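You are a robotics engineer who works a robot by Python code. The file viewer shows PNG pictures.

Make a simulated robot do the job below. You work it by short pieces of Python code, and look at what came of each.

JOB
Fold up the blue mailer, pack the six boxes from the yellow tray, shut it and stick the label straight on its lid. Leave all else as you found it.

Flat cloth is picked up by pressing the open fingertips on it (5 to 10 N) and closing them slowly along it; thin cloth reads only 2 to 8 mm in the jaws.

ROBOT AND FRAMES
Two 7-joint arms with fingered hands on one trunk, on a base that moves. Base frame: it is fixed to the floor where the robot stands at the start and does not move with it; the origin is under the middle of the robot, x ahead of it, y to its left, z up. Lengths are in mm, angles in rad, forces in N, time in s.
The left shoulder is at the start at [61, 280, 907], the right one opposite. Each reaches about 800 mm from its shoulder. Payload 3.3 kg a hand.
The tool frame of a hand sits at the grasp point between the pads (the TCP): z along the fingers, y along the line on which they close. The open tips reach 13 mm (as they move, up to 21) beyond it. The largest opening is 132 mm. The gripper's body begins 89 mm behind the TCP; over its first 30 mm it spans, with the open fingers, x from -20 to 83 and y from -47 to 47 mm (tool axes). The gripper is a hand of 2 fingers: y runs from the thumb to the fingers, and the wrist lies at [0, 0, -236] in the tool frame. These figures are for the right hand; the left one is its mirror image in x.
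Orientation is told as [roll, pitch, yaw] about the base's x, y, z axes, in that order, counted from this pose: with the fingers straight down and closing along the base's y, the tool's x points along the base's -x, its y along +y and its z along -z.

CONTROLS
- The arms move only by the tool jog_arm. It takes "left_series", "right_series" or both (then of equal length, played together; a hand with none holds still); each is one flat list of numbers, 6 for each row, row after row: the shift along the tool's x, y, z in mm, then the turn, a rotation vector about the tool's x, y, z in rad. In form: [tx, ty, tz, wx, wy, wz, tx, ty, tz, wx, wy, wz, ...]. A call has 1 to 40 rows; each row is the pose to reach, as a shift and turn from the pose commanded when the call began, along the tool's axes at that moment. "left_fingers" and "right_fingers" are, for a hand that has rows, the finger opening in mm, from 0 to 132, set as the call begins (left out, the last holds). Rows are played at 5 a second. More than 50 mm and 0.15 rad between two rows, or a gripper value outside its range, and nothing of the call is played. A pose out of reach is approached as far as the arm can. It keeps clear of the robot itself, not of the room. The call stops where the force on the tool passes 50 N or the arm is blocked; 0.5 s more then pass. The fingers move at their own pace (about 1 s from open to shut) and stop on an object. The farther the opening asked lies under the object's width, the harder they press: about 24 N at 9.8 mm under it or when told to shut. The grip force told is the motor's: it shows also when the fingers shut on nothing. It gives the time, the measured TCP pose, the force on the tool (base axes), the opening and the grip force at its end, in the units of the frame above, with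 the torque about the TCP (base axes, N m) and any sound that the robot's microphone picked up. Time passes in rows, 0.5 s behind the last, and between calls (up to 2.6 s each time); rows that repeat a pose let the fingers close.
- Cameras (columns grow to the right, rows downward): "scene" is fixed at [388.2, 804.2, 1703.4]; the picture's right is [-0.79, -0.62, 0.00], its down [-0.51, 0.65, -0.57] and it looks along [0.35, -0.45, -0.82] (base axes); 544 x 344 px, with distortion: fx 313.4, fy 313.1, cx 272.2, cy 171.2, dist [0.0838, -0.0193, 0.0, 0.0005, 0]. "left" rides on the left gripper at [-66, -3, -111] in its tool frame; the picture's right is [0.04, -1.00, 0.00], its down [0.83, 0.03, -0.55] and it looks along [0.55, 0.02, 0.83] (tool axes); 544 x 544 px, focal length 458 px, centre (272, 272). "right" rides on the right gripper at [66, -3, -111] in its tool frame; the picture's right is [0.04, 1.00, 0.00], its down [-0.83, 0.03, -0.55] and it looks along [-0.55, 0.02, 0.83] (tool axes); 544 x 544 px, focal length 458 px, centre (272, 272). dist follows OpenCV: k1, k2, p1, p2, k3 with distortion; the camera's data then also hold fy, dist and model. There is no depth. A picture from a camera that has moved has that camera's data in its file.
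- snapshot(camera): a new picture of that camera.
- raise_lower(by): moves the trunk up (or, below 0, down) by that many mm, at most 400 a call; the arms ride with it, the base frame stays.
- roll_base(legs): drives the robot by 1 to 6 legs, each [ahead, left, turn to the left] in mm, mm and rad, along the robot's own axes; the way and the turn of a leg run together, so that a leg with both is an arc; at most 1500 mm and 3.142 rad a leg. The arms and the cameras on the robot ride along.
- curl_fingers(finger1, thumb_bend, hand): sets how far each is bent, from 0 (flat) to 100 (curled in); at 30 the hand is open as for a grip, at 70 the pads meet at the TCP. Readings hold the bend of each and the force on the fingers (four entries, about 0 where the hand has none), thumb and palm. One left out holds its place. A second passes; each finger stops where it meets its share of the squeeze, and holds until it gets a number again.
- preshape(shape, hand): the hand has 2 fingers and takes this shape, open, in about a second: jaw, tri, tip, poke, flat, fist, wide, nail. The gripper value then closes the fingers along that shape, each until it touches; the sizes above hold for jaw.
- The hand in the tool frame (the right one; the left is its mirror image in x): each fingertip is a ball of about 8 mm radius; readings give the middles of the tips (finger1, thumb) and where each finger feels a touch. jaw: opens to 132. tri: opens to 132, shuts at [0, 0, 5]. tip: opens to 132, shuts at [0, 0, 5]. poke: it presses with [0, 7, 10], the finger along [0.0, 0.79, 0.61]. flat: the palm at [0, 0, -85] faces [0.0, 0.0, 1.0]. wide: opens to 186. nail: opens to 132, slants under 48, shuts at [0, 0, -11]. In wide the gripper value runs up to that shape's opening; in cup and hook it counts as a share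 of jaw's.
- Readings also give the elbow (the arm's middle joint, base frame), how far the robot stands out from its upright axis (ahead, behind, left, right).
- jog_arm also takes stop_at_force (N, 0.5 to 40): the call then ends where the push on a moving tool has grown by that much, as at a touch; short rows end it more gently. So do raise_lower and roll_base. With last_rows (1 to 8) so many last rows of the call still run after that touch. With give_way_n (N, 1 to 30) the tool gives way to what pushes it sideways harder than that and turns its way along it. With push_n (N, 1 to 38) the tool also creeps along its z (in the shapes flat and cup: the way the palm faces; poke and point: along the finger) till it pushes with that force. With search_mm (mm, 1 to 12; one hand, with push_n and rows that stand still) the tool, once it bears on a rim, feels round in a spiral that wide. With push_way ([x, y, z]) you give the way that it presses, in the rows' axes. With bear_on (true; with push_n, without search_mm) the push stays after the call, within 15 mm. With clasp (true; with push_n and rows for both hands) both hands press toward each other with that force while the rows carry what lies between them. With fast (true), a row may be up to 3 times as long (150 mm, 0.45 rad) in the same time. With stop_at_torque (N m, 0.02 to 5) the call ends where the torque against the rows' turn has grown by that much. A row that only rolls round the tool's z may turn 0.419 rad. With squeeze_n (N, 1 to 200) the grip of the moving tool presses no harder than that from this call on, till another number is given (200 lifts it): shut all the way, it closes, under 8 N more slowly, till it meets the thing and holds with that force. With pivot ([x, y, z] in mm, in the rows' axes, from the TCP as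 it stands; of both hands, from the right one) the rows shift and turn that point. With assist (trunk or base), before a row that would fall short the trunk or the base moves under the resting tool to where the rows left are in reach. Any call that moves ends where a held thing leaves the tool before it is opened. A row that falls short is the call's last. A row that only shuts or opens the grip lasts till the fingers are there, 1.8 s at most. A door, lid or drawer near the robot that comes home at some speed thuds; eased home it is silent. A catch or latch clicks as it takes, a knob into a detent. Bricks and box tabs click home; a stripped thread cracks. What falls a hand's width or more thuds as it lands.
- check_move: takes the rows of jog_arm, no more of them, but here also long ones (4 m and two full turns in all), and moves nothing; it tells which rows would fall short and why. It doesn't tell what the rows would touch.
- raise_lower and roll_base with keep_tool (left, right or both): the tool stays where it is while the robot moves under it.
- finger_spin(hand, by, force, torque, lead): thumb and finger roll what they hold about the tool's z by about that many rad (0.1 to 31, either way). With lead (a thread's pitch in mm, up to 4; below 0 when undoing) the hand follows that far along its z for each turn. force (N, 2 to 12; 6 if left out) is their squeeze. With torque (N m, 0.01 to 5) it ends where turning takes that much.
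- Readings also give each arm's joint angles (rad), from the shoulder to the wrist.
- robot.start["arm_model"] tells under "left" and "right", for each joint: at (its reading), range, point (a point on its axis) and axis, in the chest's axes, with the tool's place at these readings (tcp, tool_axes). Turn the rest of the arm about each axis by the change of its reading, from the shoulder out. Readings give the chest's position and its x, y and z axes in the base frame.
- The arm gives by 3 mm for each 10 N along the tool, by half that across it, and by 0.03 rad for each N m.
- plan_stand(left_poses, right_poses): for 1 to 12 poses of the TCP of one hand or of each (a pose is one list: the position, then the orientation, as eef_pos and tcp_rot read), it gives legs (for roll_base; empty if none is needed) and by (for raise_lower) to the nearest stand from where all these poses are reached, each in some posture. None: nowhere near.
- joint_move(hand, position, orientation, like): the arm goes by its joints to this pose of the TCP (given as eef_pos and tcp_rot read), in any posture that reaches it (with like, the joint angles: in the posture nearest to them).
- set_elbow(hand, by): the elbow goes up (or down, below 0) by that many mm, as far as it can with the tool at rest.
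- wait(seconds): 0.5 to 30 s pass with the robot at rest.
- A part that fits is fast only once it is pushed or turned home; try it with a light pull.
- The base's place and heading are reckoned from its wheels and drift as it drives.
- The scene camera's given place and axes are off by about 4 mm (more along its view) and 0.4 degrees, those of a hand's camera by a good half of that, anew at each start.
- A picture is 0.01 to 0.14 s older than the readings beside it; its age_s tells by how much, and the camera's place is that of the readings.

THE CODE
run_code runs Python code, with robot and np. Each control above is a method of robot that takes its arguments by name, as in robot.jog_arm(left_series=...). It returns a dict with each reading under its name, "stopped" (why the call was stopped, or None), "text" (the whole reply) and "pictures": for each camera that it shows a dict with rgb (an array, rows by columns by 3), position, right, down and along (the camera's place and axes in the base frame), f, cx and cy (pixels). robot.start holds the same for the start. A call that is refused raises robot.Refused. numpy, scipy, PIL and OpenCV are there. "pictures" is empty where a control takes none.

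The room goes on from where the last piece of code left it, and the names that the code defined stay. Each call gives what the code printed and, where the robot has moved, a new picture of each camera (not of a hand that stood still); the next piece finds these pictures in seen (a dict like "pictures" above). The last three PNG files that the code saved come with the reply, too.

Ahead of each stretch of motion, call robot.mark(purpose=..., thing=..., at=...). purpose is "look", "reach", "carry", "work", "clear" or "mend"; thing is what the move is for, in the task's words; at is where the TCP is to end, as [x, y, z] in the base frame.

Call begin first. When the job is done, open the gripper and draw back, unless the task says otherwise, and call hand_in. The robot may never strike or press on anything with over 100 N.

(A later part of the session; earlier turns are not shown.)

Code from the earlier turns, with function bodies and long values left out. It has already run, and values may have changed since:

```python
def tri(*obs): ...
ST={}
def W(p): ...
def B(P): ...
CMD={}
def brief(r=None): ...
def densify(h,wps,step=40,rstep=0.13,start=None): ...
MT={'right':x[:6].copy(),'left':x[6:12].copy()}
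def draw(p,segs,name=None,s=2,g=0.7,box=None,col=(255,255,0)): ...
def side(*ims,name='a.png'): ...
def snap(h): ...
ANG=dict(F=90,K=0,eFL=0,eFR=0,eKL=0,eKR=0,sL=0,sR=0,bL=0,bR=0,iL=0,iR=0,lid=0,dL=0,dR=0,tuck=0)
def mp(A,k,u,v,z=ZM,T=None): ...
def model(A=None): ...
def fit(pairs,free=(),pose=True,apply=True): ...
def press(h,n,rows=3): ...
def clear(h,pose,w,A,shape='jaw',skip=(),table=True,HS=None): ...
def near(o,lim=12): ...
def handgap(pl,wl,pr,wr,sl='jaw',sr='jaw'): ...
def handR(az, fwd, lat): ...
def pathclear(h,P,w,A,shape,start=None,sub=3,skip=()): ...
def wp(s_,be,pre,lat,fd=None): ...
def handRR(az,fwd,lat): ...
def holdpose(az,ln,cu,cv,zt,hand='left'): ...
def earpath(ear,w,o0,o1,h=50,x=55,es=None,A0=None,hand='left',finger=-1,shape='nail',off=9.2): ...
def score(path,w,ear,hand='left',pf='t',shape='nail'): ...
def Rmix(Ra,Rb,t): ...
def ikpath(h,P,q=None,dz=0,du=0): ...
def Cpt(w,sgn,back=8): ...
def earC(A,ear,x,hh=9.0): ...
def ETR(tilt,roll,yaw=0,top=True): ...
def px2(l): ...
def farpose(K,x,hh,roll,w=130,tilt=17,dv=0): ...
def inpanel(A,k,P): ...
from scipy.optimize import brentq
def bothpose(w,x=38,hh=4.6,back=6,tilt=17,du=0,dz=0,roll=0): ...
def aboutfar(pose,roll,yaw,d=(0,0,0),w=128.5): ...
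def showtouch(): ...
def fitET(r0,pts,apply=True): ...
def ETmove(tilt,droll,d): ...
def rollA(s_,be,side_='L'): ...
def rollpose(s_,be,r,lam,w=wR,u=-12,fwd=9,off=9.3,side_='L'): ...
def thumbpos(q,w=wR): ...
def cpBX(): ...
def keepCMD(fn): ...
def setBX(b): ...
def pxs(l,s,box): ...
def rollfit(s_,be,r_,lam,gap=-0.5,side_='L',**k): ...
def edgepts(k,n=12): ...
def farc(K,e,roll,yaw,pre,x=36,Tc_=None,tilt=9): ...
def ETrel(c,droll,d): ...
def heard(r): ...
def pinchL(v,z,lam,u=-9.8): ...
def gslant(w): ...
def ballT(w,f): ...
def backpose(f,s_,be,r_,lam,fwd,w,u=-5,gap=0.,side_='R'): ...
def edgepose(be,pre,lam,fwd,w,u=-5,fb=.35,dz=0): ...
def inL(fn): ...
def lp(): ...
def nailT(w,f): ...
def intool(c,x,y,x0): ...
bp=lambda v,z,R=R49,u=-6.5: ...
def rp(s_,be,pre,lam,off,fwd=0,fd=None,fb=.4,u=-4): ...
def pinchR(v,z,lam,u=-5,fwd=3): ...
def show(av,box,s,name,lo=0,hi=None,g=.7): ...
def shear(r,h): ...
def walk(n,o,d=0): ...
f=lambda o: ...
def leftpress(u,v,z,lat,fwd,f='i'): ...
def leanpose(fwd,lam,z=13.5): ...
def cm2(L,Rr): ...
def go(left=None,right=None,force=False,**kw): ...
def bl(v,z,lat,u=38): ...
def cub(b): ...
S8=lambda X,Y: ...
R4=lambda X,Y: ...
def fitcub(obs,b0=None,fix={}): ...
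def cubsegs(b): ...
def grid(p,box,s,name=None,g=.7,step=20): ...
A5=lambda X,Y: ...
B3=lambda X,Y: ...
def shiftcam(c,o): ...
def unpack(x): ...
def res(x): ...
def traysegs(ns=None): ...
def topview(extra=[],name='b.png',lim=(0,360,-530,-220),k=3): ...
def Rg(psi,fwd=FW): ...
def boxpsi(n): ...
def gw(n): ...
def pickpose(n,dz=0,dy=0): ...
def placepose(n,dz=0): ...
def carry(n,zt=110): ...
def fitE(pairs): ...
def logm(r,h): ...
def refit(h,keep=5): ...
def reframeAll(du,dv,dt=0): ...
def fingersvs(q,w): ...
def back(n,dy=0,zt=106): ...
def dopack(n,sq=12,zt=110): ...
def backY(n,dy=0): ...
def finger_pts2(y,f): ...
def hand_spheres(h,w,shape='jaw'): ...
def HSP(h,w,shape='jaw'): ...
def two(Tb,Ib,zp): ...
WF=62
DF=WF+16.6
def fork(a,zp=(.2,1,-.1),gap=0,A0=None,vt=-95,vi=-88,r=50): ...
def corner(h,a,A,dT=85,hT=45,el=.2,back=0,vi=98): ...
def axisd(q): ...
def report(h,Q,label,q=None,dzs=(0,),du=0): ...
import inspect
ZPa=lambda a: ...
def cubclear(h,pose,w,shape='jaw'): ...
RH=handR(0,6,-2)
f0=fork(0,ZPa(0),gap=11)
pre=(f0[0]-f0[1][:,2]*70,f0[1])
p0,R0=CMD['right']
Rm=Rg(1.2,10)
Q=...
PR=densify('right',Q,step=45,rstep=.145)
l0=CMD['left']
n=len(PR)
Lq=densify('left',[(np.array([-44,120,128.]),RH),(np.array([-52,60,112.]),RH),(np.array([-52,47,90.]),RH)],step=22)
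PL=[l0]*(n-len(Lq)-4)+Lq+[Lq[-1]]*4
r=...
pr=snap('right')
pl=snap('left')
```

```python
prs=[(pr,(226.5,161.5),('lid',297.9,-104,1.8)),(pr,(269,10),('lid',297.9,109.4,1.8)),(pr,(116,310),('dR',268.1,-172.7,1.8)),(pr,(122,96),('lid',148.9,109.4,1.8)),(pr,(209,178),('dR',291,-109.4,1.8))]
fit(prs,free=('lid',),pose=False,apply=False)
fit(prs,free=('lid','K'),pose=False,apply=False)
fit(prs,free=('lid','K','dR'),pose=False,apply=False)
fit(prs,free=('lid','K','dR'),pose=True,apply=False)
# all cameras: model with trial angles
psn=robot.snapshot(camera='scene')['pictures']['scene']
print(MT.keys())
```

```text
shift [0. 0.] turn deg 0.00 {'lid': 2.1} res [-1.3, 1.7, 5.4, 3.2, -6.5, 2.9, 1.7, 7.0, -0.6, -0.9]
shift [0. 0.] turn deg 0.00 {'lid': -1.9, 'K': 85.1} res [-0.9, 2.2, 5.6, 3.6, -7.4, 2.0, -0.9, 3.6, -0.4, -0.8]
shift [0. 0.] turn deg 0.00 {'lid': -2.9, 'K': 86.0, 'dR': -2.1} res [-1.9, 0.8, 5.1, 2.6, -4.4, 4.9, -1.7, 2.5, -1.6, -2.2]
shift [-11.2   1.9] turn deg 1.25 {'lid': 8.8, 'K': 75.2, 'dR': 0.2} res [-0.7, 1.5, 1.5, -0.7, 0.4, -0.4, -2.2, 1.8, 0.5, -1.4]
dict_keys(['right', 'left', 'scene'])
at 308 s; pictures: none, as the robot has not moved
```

```python
ANG['K']=84.6; ANG['lid']=-1.0
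refit('left'); refit('right')
f0=fork(0,ZPa(0),gap=10)
PR=densify('right',[(f0[0]-f0[1][:,2]*50,f0[1]),f0],step=18)
PL=densify('left',[(np.array([-52.5,45,55.]),RH,18),(np.array([-52.5,45,21.]),RH,12)])
print(pathclear('right',PR,WF,ANG,'jaw'),pathclear('left',PL,22,ANG,'jaw'),len(PR),len(PL))
robot.mark(purpose='reach',thing='tuck flap and floor of the blue mailer',at=W(f0[0]).tolist())
r=go(left=PL,right=PR)
if not r['stopped']:
    robot.mark(purpose='work',thing='hold the blue mailer down',at=W([-52.5,45,15.]).tolist())
    r=press('left',24); brief(r)
pr=snap('right'); pl=snap('left')
side(draw(pl,model(),s=1),draw(pr,model(),s=1))
```

```text
E [-0.65 -0.04 -0.43  0.    0.    0.  ] res [[0.2, -0.6, 0.2, 0.7, 0.2, -0.6], [-1.5, 0.5, -1.0, 0.8, 0.4, -0.6], [1.3, 0.0, 0.9, 0.0, -0.2, -0.5]]
E [ 0.02  0.1   0.03  0.   -0.   -0.  ] res [[1.6, 1.6, 0.6, -0.3, -0.3, 0.1], [-1.3, 1.0, 0.6, 0.7, -0.6, 0.2], [0.0, -0.5, 0.2, 0.0, 0.1, -0.2], [-0.6, -1.9, -1.0, 0.4, -0.2, 0.2], [0.2, -0.1, -0.4, -0.6, -0.3, -0.2]]
(6.8, ('tuck', 'ftip', 3)) (5.8, ('iL', 'tprox', 4)) 5 5
left  p [-51.88  44.37  19.4 ] z [0.1, -0.03, -0.99] y [0.0, -1.0, 0.03] F [-0.29  0.74  0.5 ] w 21.6 g 0.0 ff [0.0, 0.1, 0.0, 0.1, 0.0, 0.1]
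      q [1.61, -0.03, -2.17, 2.05, -1.0, -0.35, 1.81] tips [[-0.7, 17.6, 4.2], [0.6, -19.7, 5.4]] jaw [64.0, 64.0]
right p [102.5  -96.56 235.4 ] z [0.09, 0.98, -0.17] y [0.56, 0.09, 0.82] F [-0.35  0.62 -0.4 ] w 61.8 g 0.1 ff [0.0, 0.0, 0.0, 0.0, 0.0, 0.1]
      q [0.92, 1.06, -1.38, 2.1, -0.1, 0.19, 1.63] tips [[0.2, 38.4, 5.4], [0.2, -39.1, 3.4]] jaw [51.0, 51.0]
t 309.8 stopped None ["left joints allow a turn about the tool's z of: [3.665, -1.222]", "right joints allow a turn about the tool's z of: [1.396, -4.712]"]
left  p [-51.68  47.13  15.2 ] z [0.1, -0.02, -0.99] y [-0.0, -1.0, 0.02] F [ 0.08  2.82 23.8 ] w 23.8 g 5.8 ff [3.8, 0.0, 0.0, 0.0, 19.0, 0.0]
      q [1.6, -0.04, -2.17, 2.03, -1.01, -0.35, 1.8] tips [[-0.7, 17.6, 4.2], [0.5, -18.1, 4.0]] jaw [64.0, 63.0]
right p [100.66 -96.53 236.2 ] z [0.09, 0.98, -0.17] y [0.56, 0.09, 0.82] F [ 0.26 -0.65  0.4 ] w 61.8 g 0.1 ff [0.1, 0.0, 0.0, 0.0, 0.0, 0.0]
      q [0.92, 1.06, -1.38, 2.1, -0.1, 0.19, 1.63] tips [[0.2, 38.4, 5.4], [0.2, -39.1, 3.4]] jaw [51.0, 51.0]
t 310.9 stopped None ['left_mean force: [0.69, 2.97, 15.83]', 'left_still pressing with: 24', 'left_touch: [[-5.4, 17.2, 14.1], [-4.8, -19.7, 13.1]]', 'right_mean force: [0.2, 0.13, -0.19]', "left joints allow a turn about the tool's z of: [3.316, -1.222]"]
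at 311 s; pictures: scene, right, left, a.png
```

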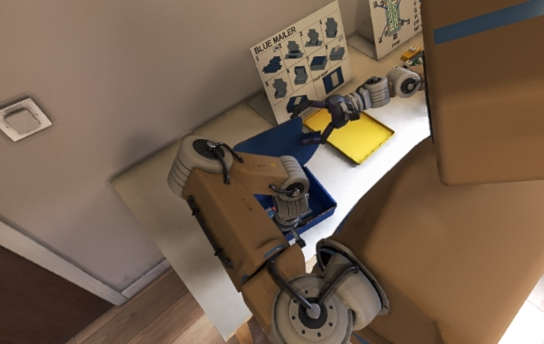

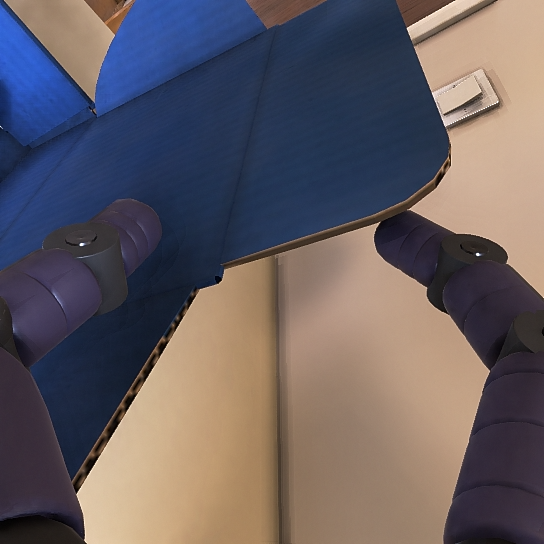

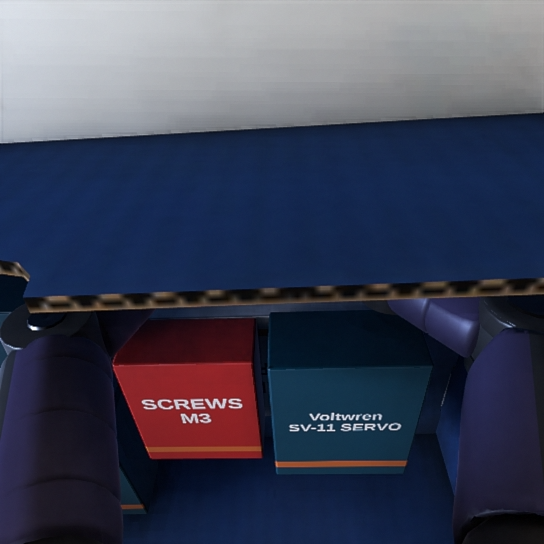

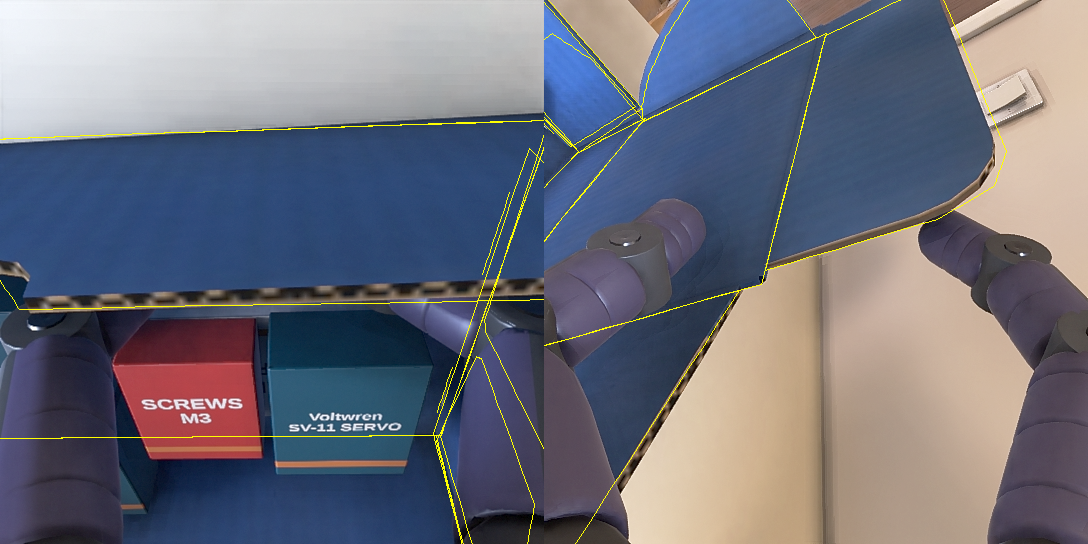

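```python
PR=[fork(0,ZPa(0),gap=5),fork(0,ZPa(0))]+[fork(a,ZPa(a)) for a in range(8,105,8)]
print(ikpath('right',PR)[:2])
robot.mark(purpose='work',thing='crease the tuck flap of the blue mailer',at=W(PR[-1][0]).tolist())
r=go(right=PR)
pr=snap('right')
A=dict(ANG);A['tuck']=100
draw(pr,model(A),s=2,name='a.png')
```

```text
(0.34, 0.0)
left  p [-51.62  47.26  14.8 ] z [0.1, -0.02, -0.99] y [-0.0, -1.0, 0.02] F [-1.24  5.1  26.9 ] w 24.0 g 0.1 ff [2.6, 0.0, 0.0, 0.0, 23.7, 0.0]
      q [1.6, -0.04, -2.17, 2.03, -1.01, -0.35, 1.8] tips [[-0.1, 17.2, 3.9], [-0.5, -17.2, 3.3]] jaw [65.0, 62.0]
right p [101.42 -97.09 234.6 ] z [0.11, 0.98, -0.16] y [0.5, 0.09, 0.86] F [ 0.24 -0.34  0.6 ] w 61.8 g 0.0 ff [0.0, 0.0, 0.1, 0.0, 0.1, 0.0]
      q [0.9, 1.06, -1.38, 2.1, -0.08, 0.18, 1.54] tips [[0.2, 38.4, 5.4], [0.2, -39.1, 3.4]] jaw [51.0, 51.0]
t 311.7 stopped stopped in row 2 (left hand): the held thing left the tool; the commanded pose is now the measured one ['left_still pressing with: 24', 'left_touch: [[-5.4, 14.3, 12.6], [-5.2, -20.5, 13.4]]', "right joints allow a turn about the tool's z of: [1.396, -4.538]", 'stopped in row 2 (left hand): the held thing left the tool; the commanded pose is now the measured one']
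at 312 s; pictures: scene, right, a.png
```

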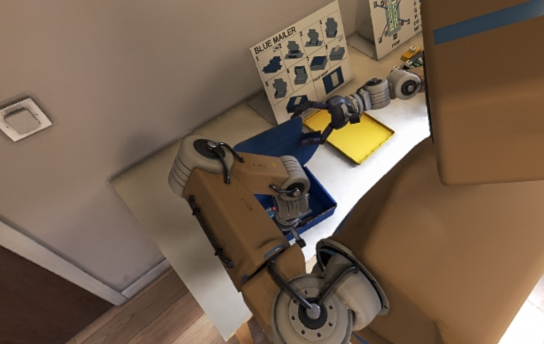

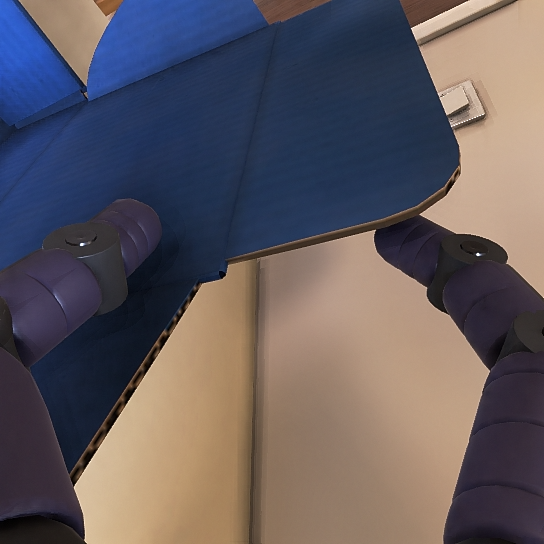

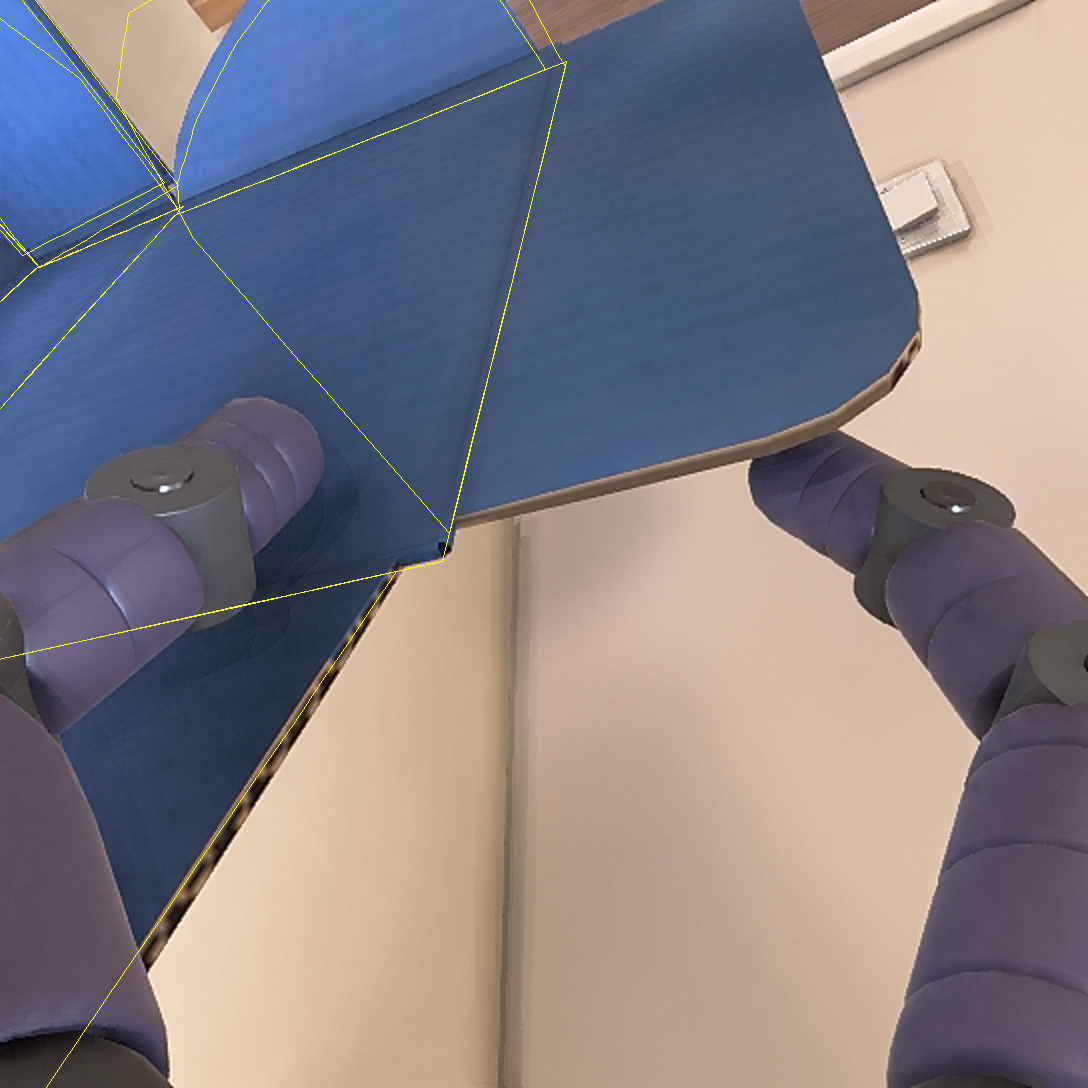

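```python
r=go(right=PR[1:])
pr=snap('right')
A=dict(ANG);A['tuck']=100
draw(pr,model(A),s=2,name='a.png')
```

```text
left  p [-52.86  44.95  16.6 ] z [0.1, -0.02, -0.99] y [-0.0, -1.0, 0.02] F [-0.86  1.92 27.7 ] w 21.4 g 0.0 ff [0.0, 0.1, 0.0, 0.1, 26.8, 0.1]
      q [1.6, -0.04, -2.17, 2.03, -1.01, -0.34, 1.8] tips [[0.1, 19.2, 4.4], [-0.5, -18.8, 5.6]] jaw [63.0, 64.0]
right p [ 64.46 -95.12 189.3 ] z [0.27, 0.96, 0.04] y [-0.45, 0.09, 0.89] F [-0.45  1.97  4.3 ] w 52.7 g 0.1 ff [4.2, 0.0, 0.0, 0.0, 0.0, 0.0]
      q [0.56, 0.97, -1.52, 2.07, 0.4, 0.21, 0.24] tips [[-0.2, 35.9, 5.5], [-0.8, -31.7, 3.7]] jaw [53.0, 55.0]
t 315.0 stopped None ['left_still pressing with: 24', 'left_touch: [-, [-5.2, -21.5, 13.4]]', 'right_touch: [[1.5, 30.1, 5.1], -]', "right joints allow a turn about the tool's z of: [2.793, -3.316]"]
at 315 s; pictures: scene, right, left, a.png
```

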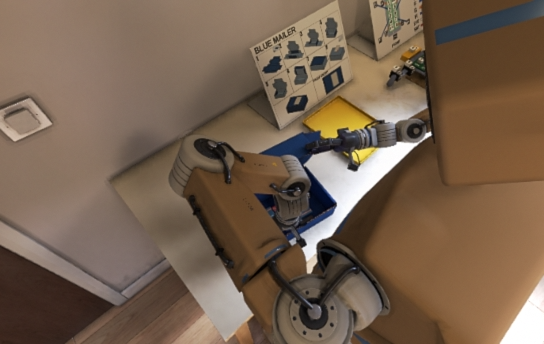

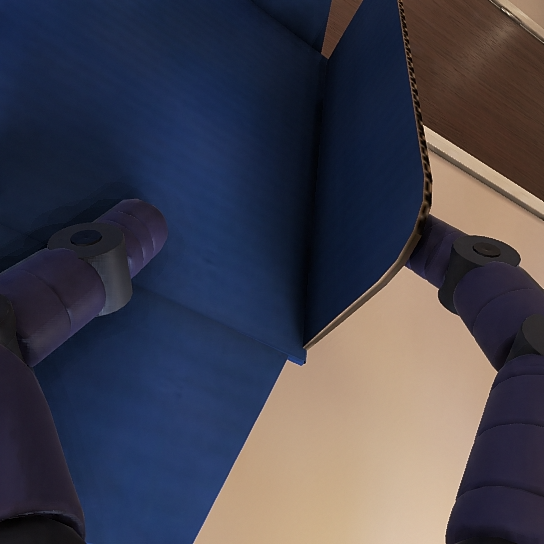

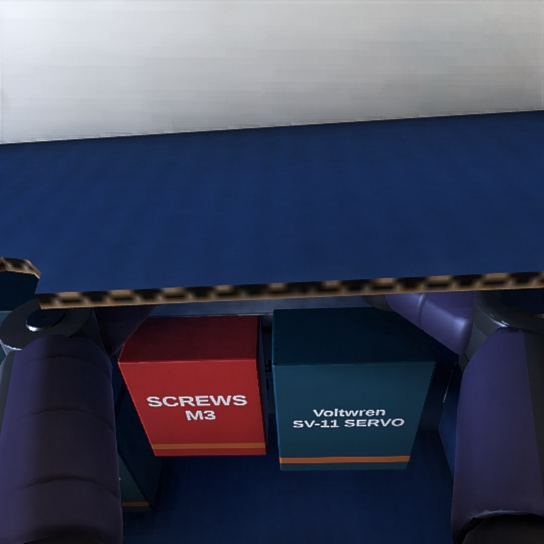

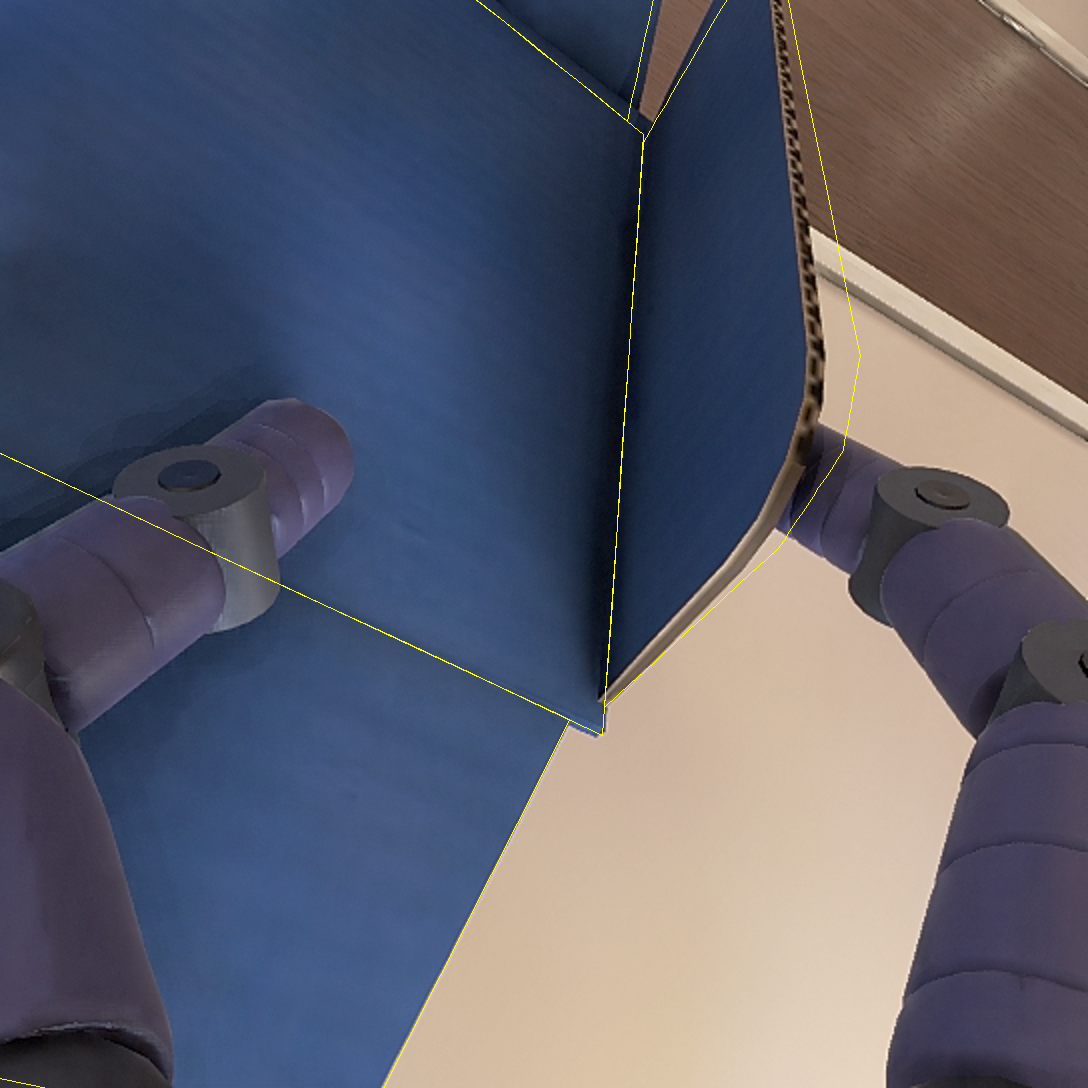

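```python
ANG['tuck']=47
def sweepR(a,dT=57,gap=0,back=10,hT=45,el=.2):
    A=dict(ANG); A['dR']=a
    Tb=mp(A,'dR',148.9+dT,-(109.4+hT),z=-8.5-gap)
    vi=np.interp(a,[0,30,60,90],[134,124,110,100]); bk=np.interp(a,[0,40,80],[back+16,back+6,back])+gap*.5
    f=lambda d: np.linalg.norm(mp(A,'lid',148.9+d,-vi,z=-8-bk)-Tb)-DF
    d=brentq(f,dT,220); return two(Tb,mp(A,'lid',148.9+d,-vi,z=-8-bk),(np.interp(a,[0,60],[-.1,0]),1,-el))[0]
for a in (0,15,30,45,60,75,90,100,110):
    A=dict(ANG);A['dR']=a;q=sweepR(a); print(a,np.round(q[0]),np.round(q[1][:,2],2),np.round(q[1][:,1],2),near(clear('right',q,WF,A),14))
s0=sweepR(0,gap=10)
out=[fork(a,ZPa(a)) for a in (88,72,56)]
out=[(q[0]-q[1][:,2]*k,q[1]) for q,k in zip(out,(1,3,6))]
f=fork(40,ZPa(40),gap=3)
Q=out+[(f[0]-f[1][:,2]*22,f[1]),(f[0]-f[1][:,2]*62+[6,0,-6],Rmix(f[1],s0[1],.2)),(np.array([88,-188,200.]),Rmix(f[1],s0[1],.55)),(np.array([108,-186,178.]),Rmix(f[1],s0[1],.85)),(s0[0]+[4,-20,3],s0[1]),s0]
P1=densify('right',Q,step=35,rstep=.14); print(len(P1),ikpath('right',P1)[:2])
for i,q in enumerate(P1): print(i,np.round(q[0]),near(clear('right',q,WF,ANG),20))
```

```text
0 [ 116. -149.  164.] [-0.12  0.97 -0.23] [0.42 0.26 0.87] {'dR': (0.3, 'tdist')}
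15 [ 108. -147.  162.] [-0.15  0.94 -0.3 ] [0.52 0.33 0.79] {'dR': (0.5, 'ttip')}
30 [ 101. -143.  160.] [-0.17  0.92 -0.34] [0.61 0.37 0.7 ] {'dR': (0.5, 'ttip')}
45 [  93. -137.  158.] [-0.21  0.91 -0.36] [0.7  0.39 0.6 ] {'dR': (0.5, 'ttip')}
60 [  87. -130.  155.] [-0.22  0.91 -0.35] [0.78 0.38 0.5 ] {'dR': (0.5, 'ttip'), 'lid': (13.0, 'ftip')}
75 [  83. -122.  154.] [-0.19  0.93 -0.31] [0.83 0.32 0.46] {'dR': (0.5, 'ttip'), 'lid': (10.8, 'ftip')}
90 [  80. -114.  153.] [-0.13  0.96 -0.26] [0.87 0.24 0.44] {'dR': (0.5, 'ttip'), 'lid': (10.0, 'ftip')}
100 [  79. -110.  153.] [-0.04  0.98 -0.22] [0.88 0.14 0.45] {'dR': (0.5, 'ttip'), 'lid': (10.0, 'ftip')}
110 [  79. -106.  154.] [ 0.05  0.98 -0.17] [0.88 0.04 0.48] {'dR': (0.5, 'ttip'), 'lid': (10.0, 'ftip')}
13 (0.3, 0.0)
0 [ 67. -97. 201.] {'lid': (-0.8, 'ttip'), 'dR': (-0.2, 'tprox'), 'tuck': (17.8, 'ftip')}
1 [ 71. -99. 213.] {'lid': (-0.3, 'ttip'), 'dR': (0.9, 'tprox'), 'tuck': (5.2, 'ftip')}
2 [  75. -102.  222.] {'tuck': (-8.7, 'fdist'), 'lid': (0.4, 'ttip'), 'dR': (1.3, 'tdist')}
3 [  77. -110.  227.] {'tuck': (-1.6, 'ftip'), 'lid': (3.7, 'ttip'), 'dR': (3.7, 'ttip')}
4 [  78. -118.  232.] {'dR': (7.0, 'ttip'), 'tuck': (7.4, 'ftip'), 'lid': (8.5, 'ttip')}
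5 [  76. -137.  230.] {'dR': (10.2, 'ttip'), 'tuck': (19.3, 'ftip')}
6 [  75. -157.  229.] {'dR': (13.3, 'ttip')}
7 [  81. -172.  214.] {'dR': (8.5, 'ttip')}
8 [  88. -188.  200.] {'dR': (12.3, 'ttip')}
9 [  98. -187.  189.] {'dR': (8.8, 'ttip')}
10 [ 108. -186.  178.] {'dR': (9.1, 'ttip')}
11 [ 128. -169.  167.] {'dR': (14.5, 'ttip')}
12 [ 124. -149.  164.] {'dR': (10.3, 'tdist')}
at 315 s; pictures: none, as the robot has not moved
```

```python
Q=out+[(f[0]-f[1][:,2]*22,f[1]),(f[0]-f[1][:,2]*66+[4,0,-4],Rmix(f[1],s0[1],.2)),(np.array([86,-194,202.]),Rmix(f[1],s0[1],.55)),(np.array([110,-192,178.]),Rmix(f[1],s0[1],.85)),(s0[0]+[5,-22,3],s0[1]),s0]
P1=densify('right',Q,step=35,rstep=.14); print(pathclear('right',P1[5:],WF,ANG,'jaw',start=P1[4]))
robot.mark(purpose='reach',thing='right dust flap of the blue mailer',at=W(s0[0]).tolist())
r=go(right=P1,rf=WF)
pr=snap('right'); psn=snap('scene')
side(draw(pr,model(),s=2),draw(psn,model(),s=5,box=(220,100,360,260)))
```

```text
(9.4, ('dR', 'tdist', 7))
left  p [-52.88  45.26  16.6 ] z [0.1, -0.02, -0.99] y [-0.0, -1.0, 0.02] F [-0.5   2.38 27.5 ] w 20.7 g 0.1 ff [0.1, 0.1, 0.0, 0.1, 27.5, 0.1]
      q [1.6, -0.04, -2.17, 2.03, -1.02, -0.35, 1.8] tips [[0.1, 19.2, 4.4], [-0.5, -18.5, 4.9]] jaw [63.0, 64.0]
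right p [ 123.34 -148.97  165.9 ] z [-0.11, 0.97, -0.23] y [0.36, 0.26, 0.89] F [-0.07  0.19 -0.3 ] w 62.1 g 0.1 ff [0.0, 0.1, 0.0, 0.0, 0.0, 0.1]
      q [0.98, 1.0, -1.45, 1.68, -0.3, 0.68, 1.26] tips [[0.3, 39.2, 5.1], [0.0, -40.1, 4.6]] jaw [51.0, 51.0]
t 318.6 stopped None ['left_still pressing with: 24', 'left_touch: [-, [-5.3, -19.8, 14.2]]', "right joints allow a turn about the tool's z of: [1.92, -4.712]"]
at 319 s; pictures: scene, right, a.png
```

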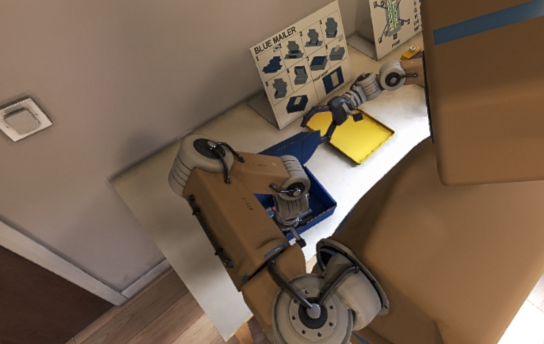

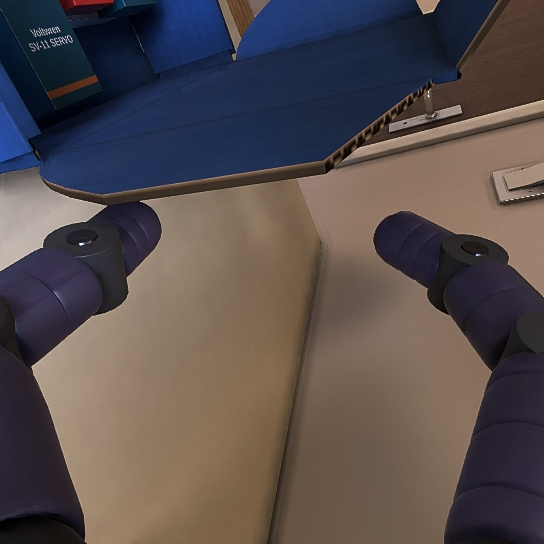

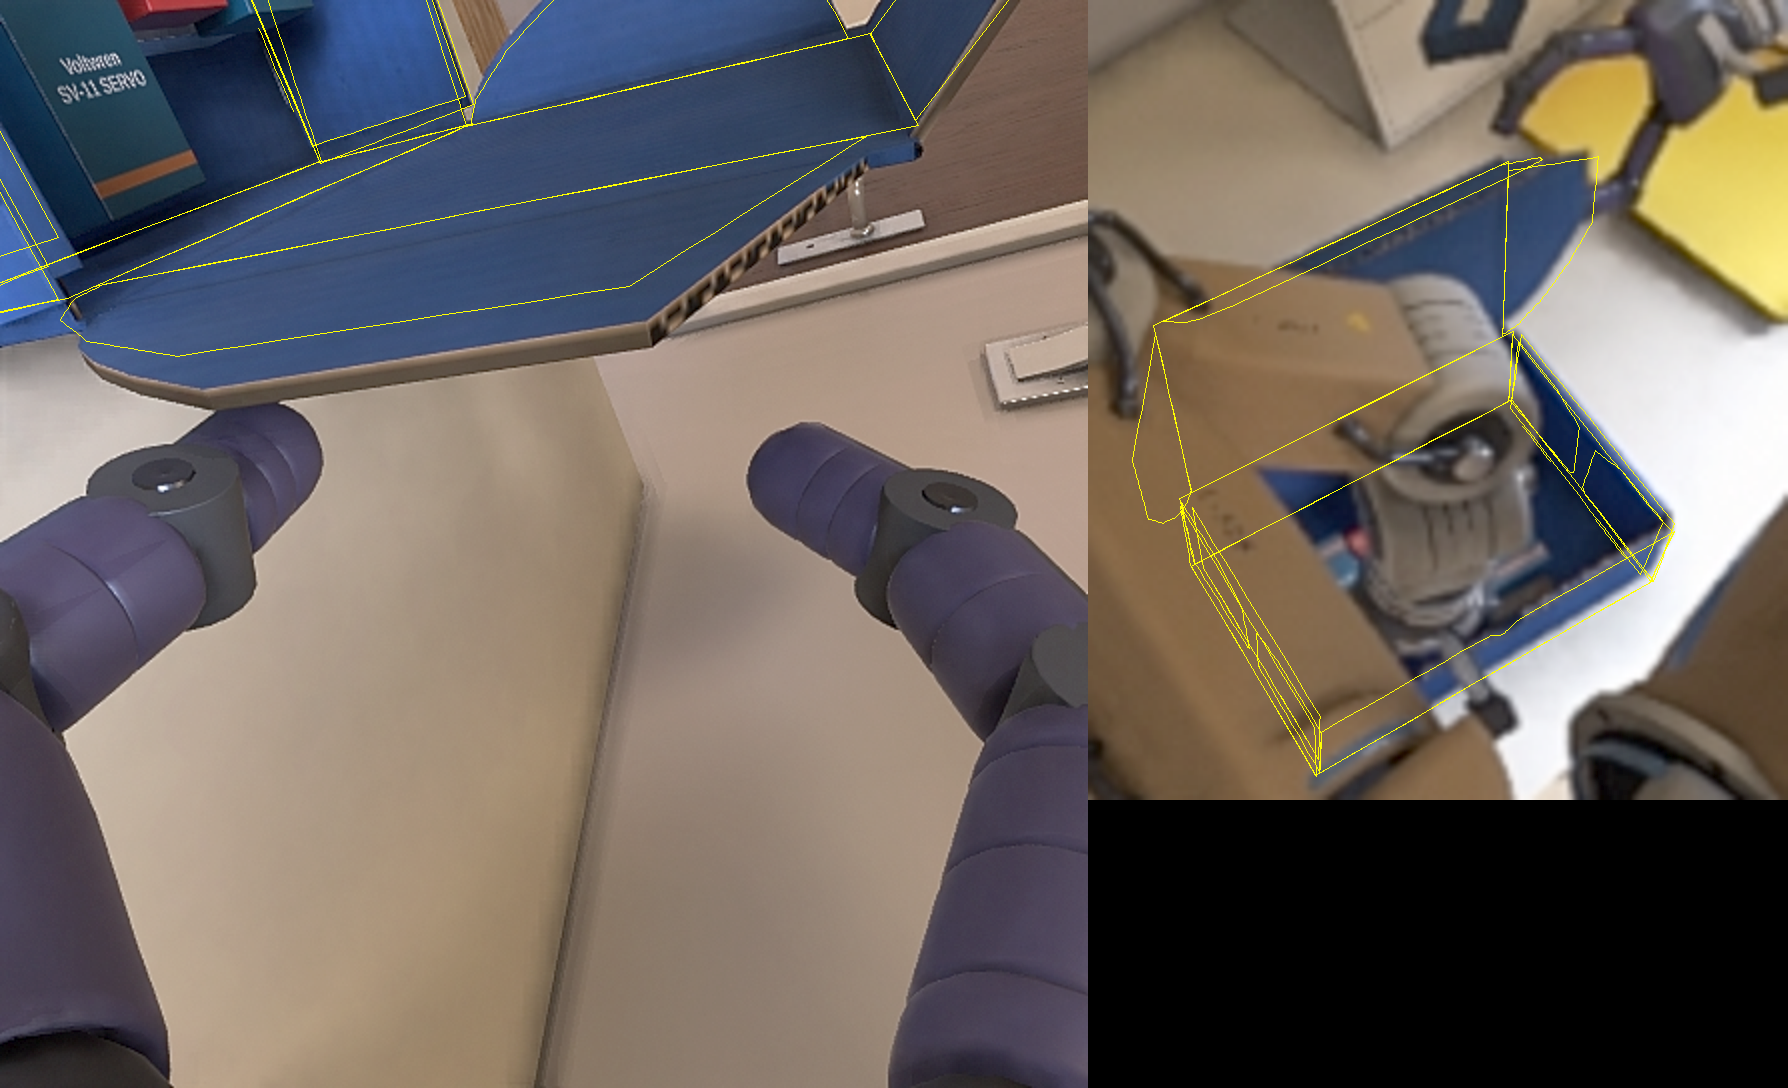

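```python
prs2=[(pr,(324.5,161),('dR',268.1,-172.7,1.8)),(pr,(101.5,195),('dR',215,-172.7,1.8)),(pr,(456.5,68.5),('lid',297.9,-104,1.8)),(pr,(434,15),('lid',297.9,109.4,1.8)),(pr,(236,60),('lid',148.9,109.4,1.8))]
fit(prs2,free=('lid',),pose=True,apply=False)
fit(prs+prs2,free=('lid','dR'),pose=True,apply=False)
fit(prs+prs2,free=('lid','dR','K'),pose=True,apply=False)
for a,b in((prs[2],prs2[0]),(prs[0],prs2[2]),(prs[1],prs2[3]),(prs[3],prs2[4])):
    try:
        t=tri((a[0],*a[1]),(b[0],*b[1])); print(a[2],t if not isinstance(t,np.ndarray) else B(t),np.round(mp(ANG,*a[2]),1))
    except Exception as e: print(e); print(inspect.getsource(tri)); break
```

```text
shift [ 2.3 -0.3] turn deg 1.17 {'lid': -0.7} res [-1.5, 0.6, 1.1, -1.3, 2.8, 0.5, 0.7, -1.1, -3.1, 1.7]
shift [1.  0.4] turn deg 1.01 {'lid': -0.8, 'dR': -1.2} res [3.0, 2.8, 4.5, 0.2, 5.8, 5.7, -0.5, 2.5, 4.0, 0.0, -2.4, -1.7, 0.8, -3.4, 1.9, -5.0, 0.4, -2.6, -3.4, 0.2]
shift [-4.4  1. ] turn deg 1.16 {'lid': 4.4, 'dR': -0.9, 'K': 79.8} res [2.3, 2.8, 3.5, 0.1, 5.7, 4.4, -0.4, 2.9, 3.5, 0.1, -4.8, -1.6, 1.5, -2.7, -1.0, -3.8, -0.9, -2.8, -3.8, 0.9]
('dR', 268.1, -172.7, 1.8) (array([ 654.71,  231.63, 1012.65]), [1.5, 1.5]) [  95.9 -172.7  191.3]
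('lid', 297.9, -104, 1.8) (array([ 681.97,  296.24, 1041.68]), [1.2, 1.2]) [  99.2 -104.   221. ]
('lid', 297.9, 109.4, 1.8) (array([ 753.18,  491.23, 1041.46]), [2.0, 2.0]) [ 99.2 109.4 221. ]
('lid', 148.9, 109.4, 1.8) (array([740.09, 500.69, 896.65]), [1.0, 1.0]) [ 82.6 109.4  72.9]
at 319 s; pictures: none, as the robot has not moved
```

```python
reframeAll(2.0,0,np.radians(1.1)); ANG['lid']=-0.8
P2=[sweepR(0,gap=3)]+[sweepR(a) for a in range(0,111,10)]+[sweepR(116)]
P2=densify('right',P2,step=30,rstep=.14); print(len(P2),ikpath('right',P2)[:2])
robot.mark(purpose='work',thing='crease the right dust flap of the blue mailer',at=W(P2[-1][0]).tolist())
r=go(right=P2)
pr=snap('right'); psn=snap('scene'); A=dict(ANG);A['dR']=110
side(draw(pr,model(A),s=2),draw(psn,model(A),s=5,box=(220,100,360,260)))
```

```text
14 (0.61, 0.0)
left  p [-56.34  45.44  16.6 ] z [0.09, -0.02, -1.0] y [-0.02, -1.0, 0.02] F [-7.09  3.03 25.2 ] w 23.3 g 0.0 ff [0.0, 0.1, 0.0, 0.0, 24.7, 0.0]
      q [1.6, -0.04, -2.17, 2.03, -1.01, -0.34, 1.8] tips [[0.1, 19.2, 4.4], [0.3, -18.7, 3.8]] jaw [63.0, 63.0]
right p [  82.07 -109.06  156.2 ] z [0.09, 0.98, -0.15] y [0.87, 0.0, 0.5] F [  9.66 -12.     5.4 ] w 62.0 g 0.1 ff [0.0, 0.0, 0.0, 0.0, 15.2, 0.1]
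      q [0.67, 0.98, -1.32, 1.91, -0.09, 0.35, 1.86] tips [[0.3, 39.2, 5.1], [0.0, -40.1, 4.6]] jaw [51.0, 51.0]
t 321.8 stopped None ['left_still pressing with: 24', 'left_touch: [-, [-5.3, -20.7, 14.1]]', 'right_touch: [-, [2.3, -53.1, -13.4]]', "right joints allow a turn about the tool's z of: [1.222, -5.061]"]
at 322 s; pictures: scene, right, left, a.png
```

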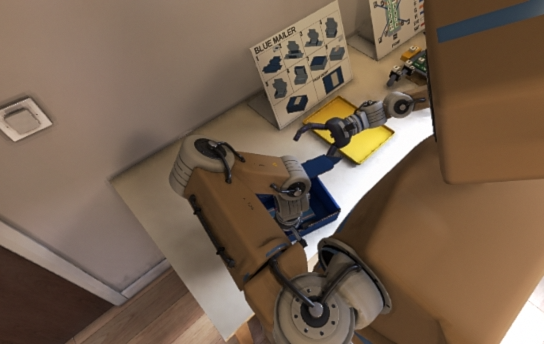

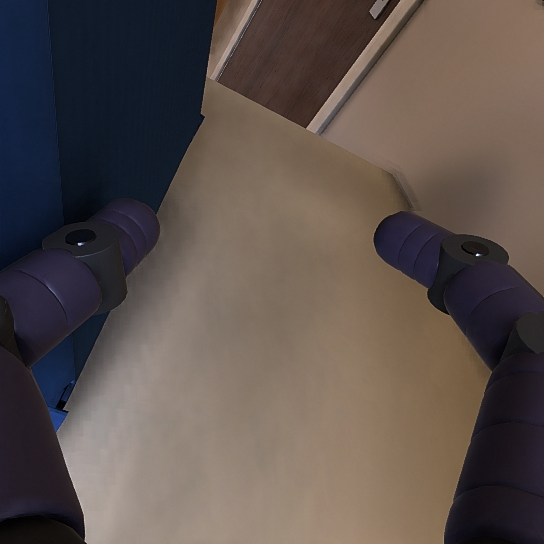

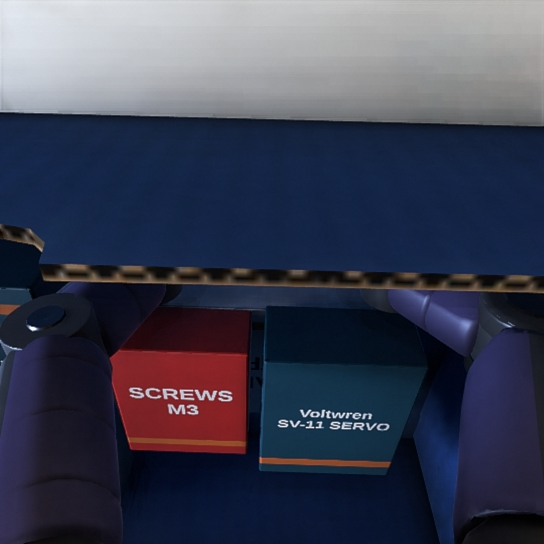

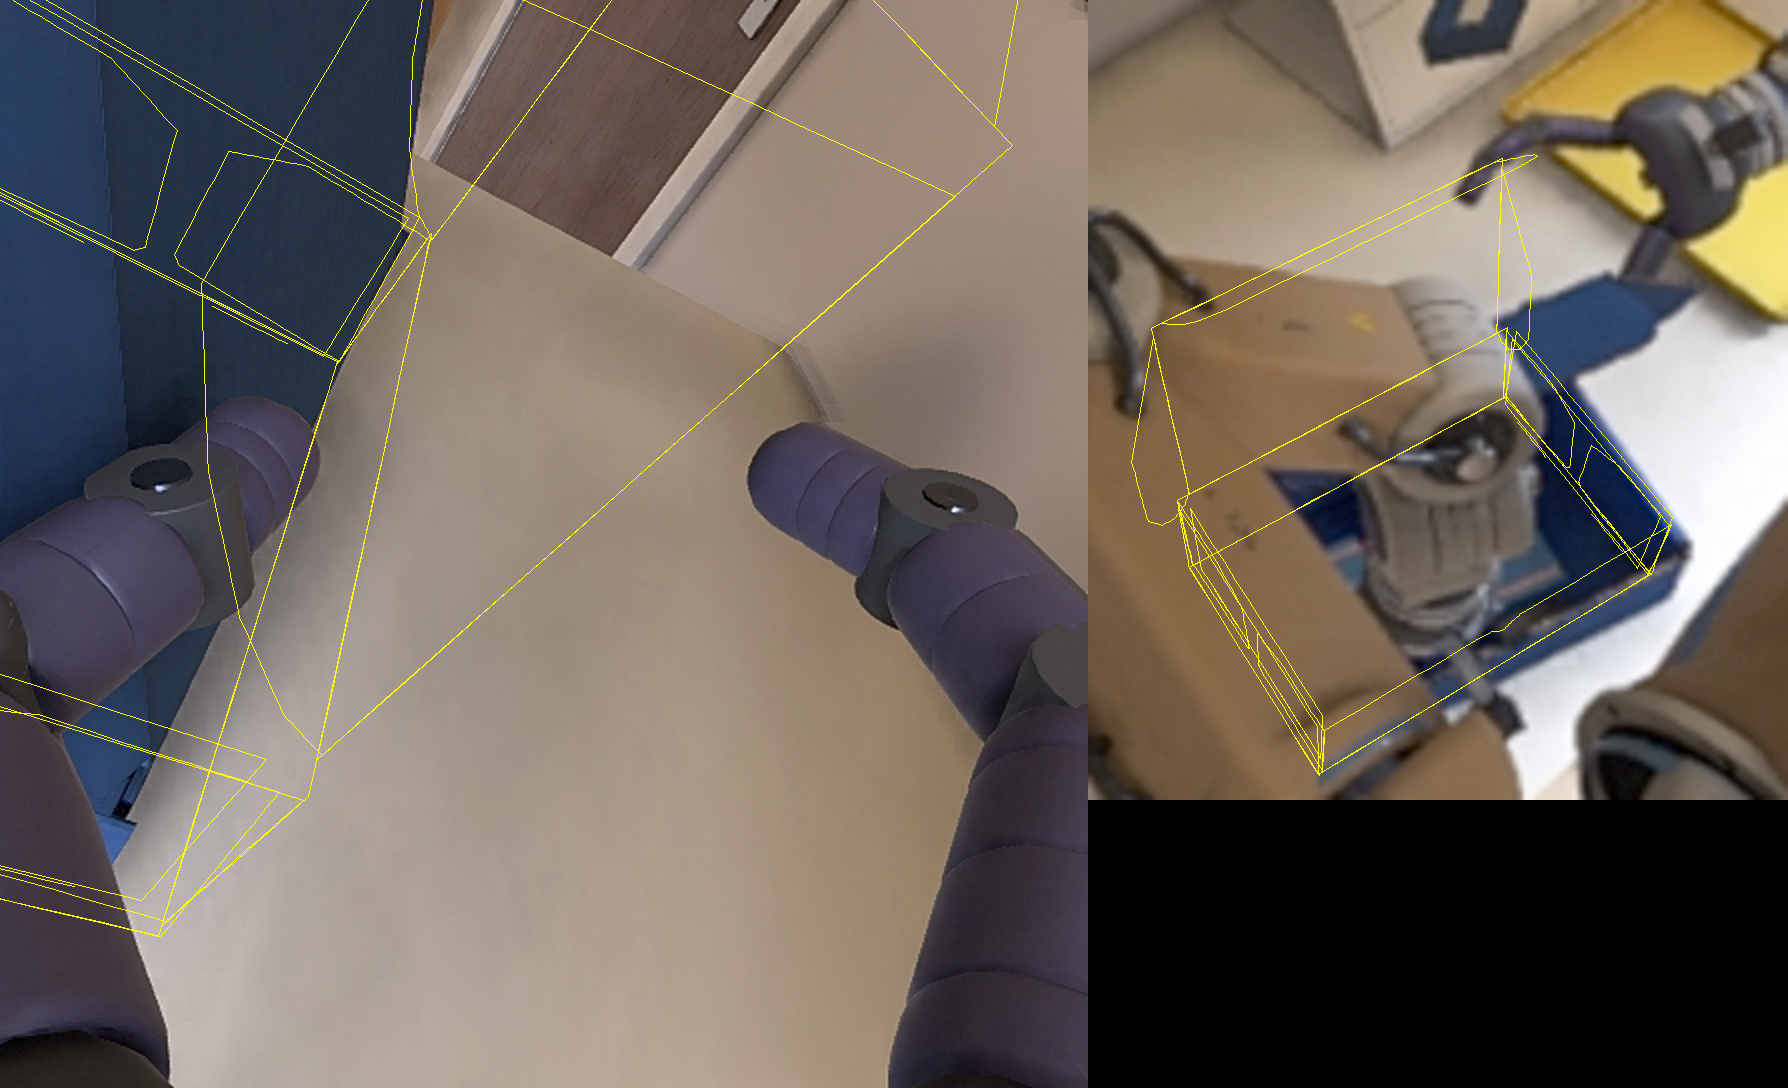

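```python
pl=snap('left')
side(grid(psn,(270,120,360,240),9,g=.6,step=10),grid(pr,(0,0,272,544),2,g=.5))
grid(pl,(0,60,544,544),2,g=.6,name='b.png')
```

```text
at 322 s; pictures: a.png, b.png
```

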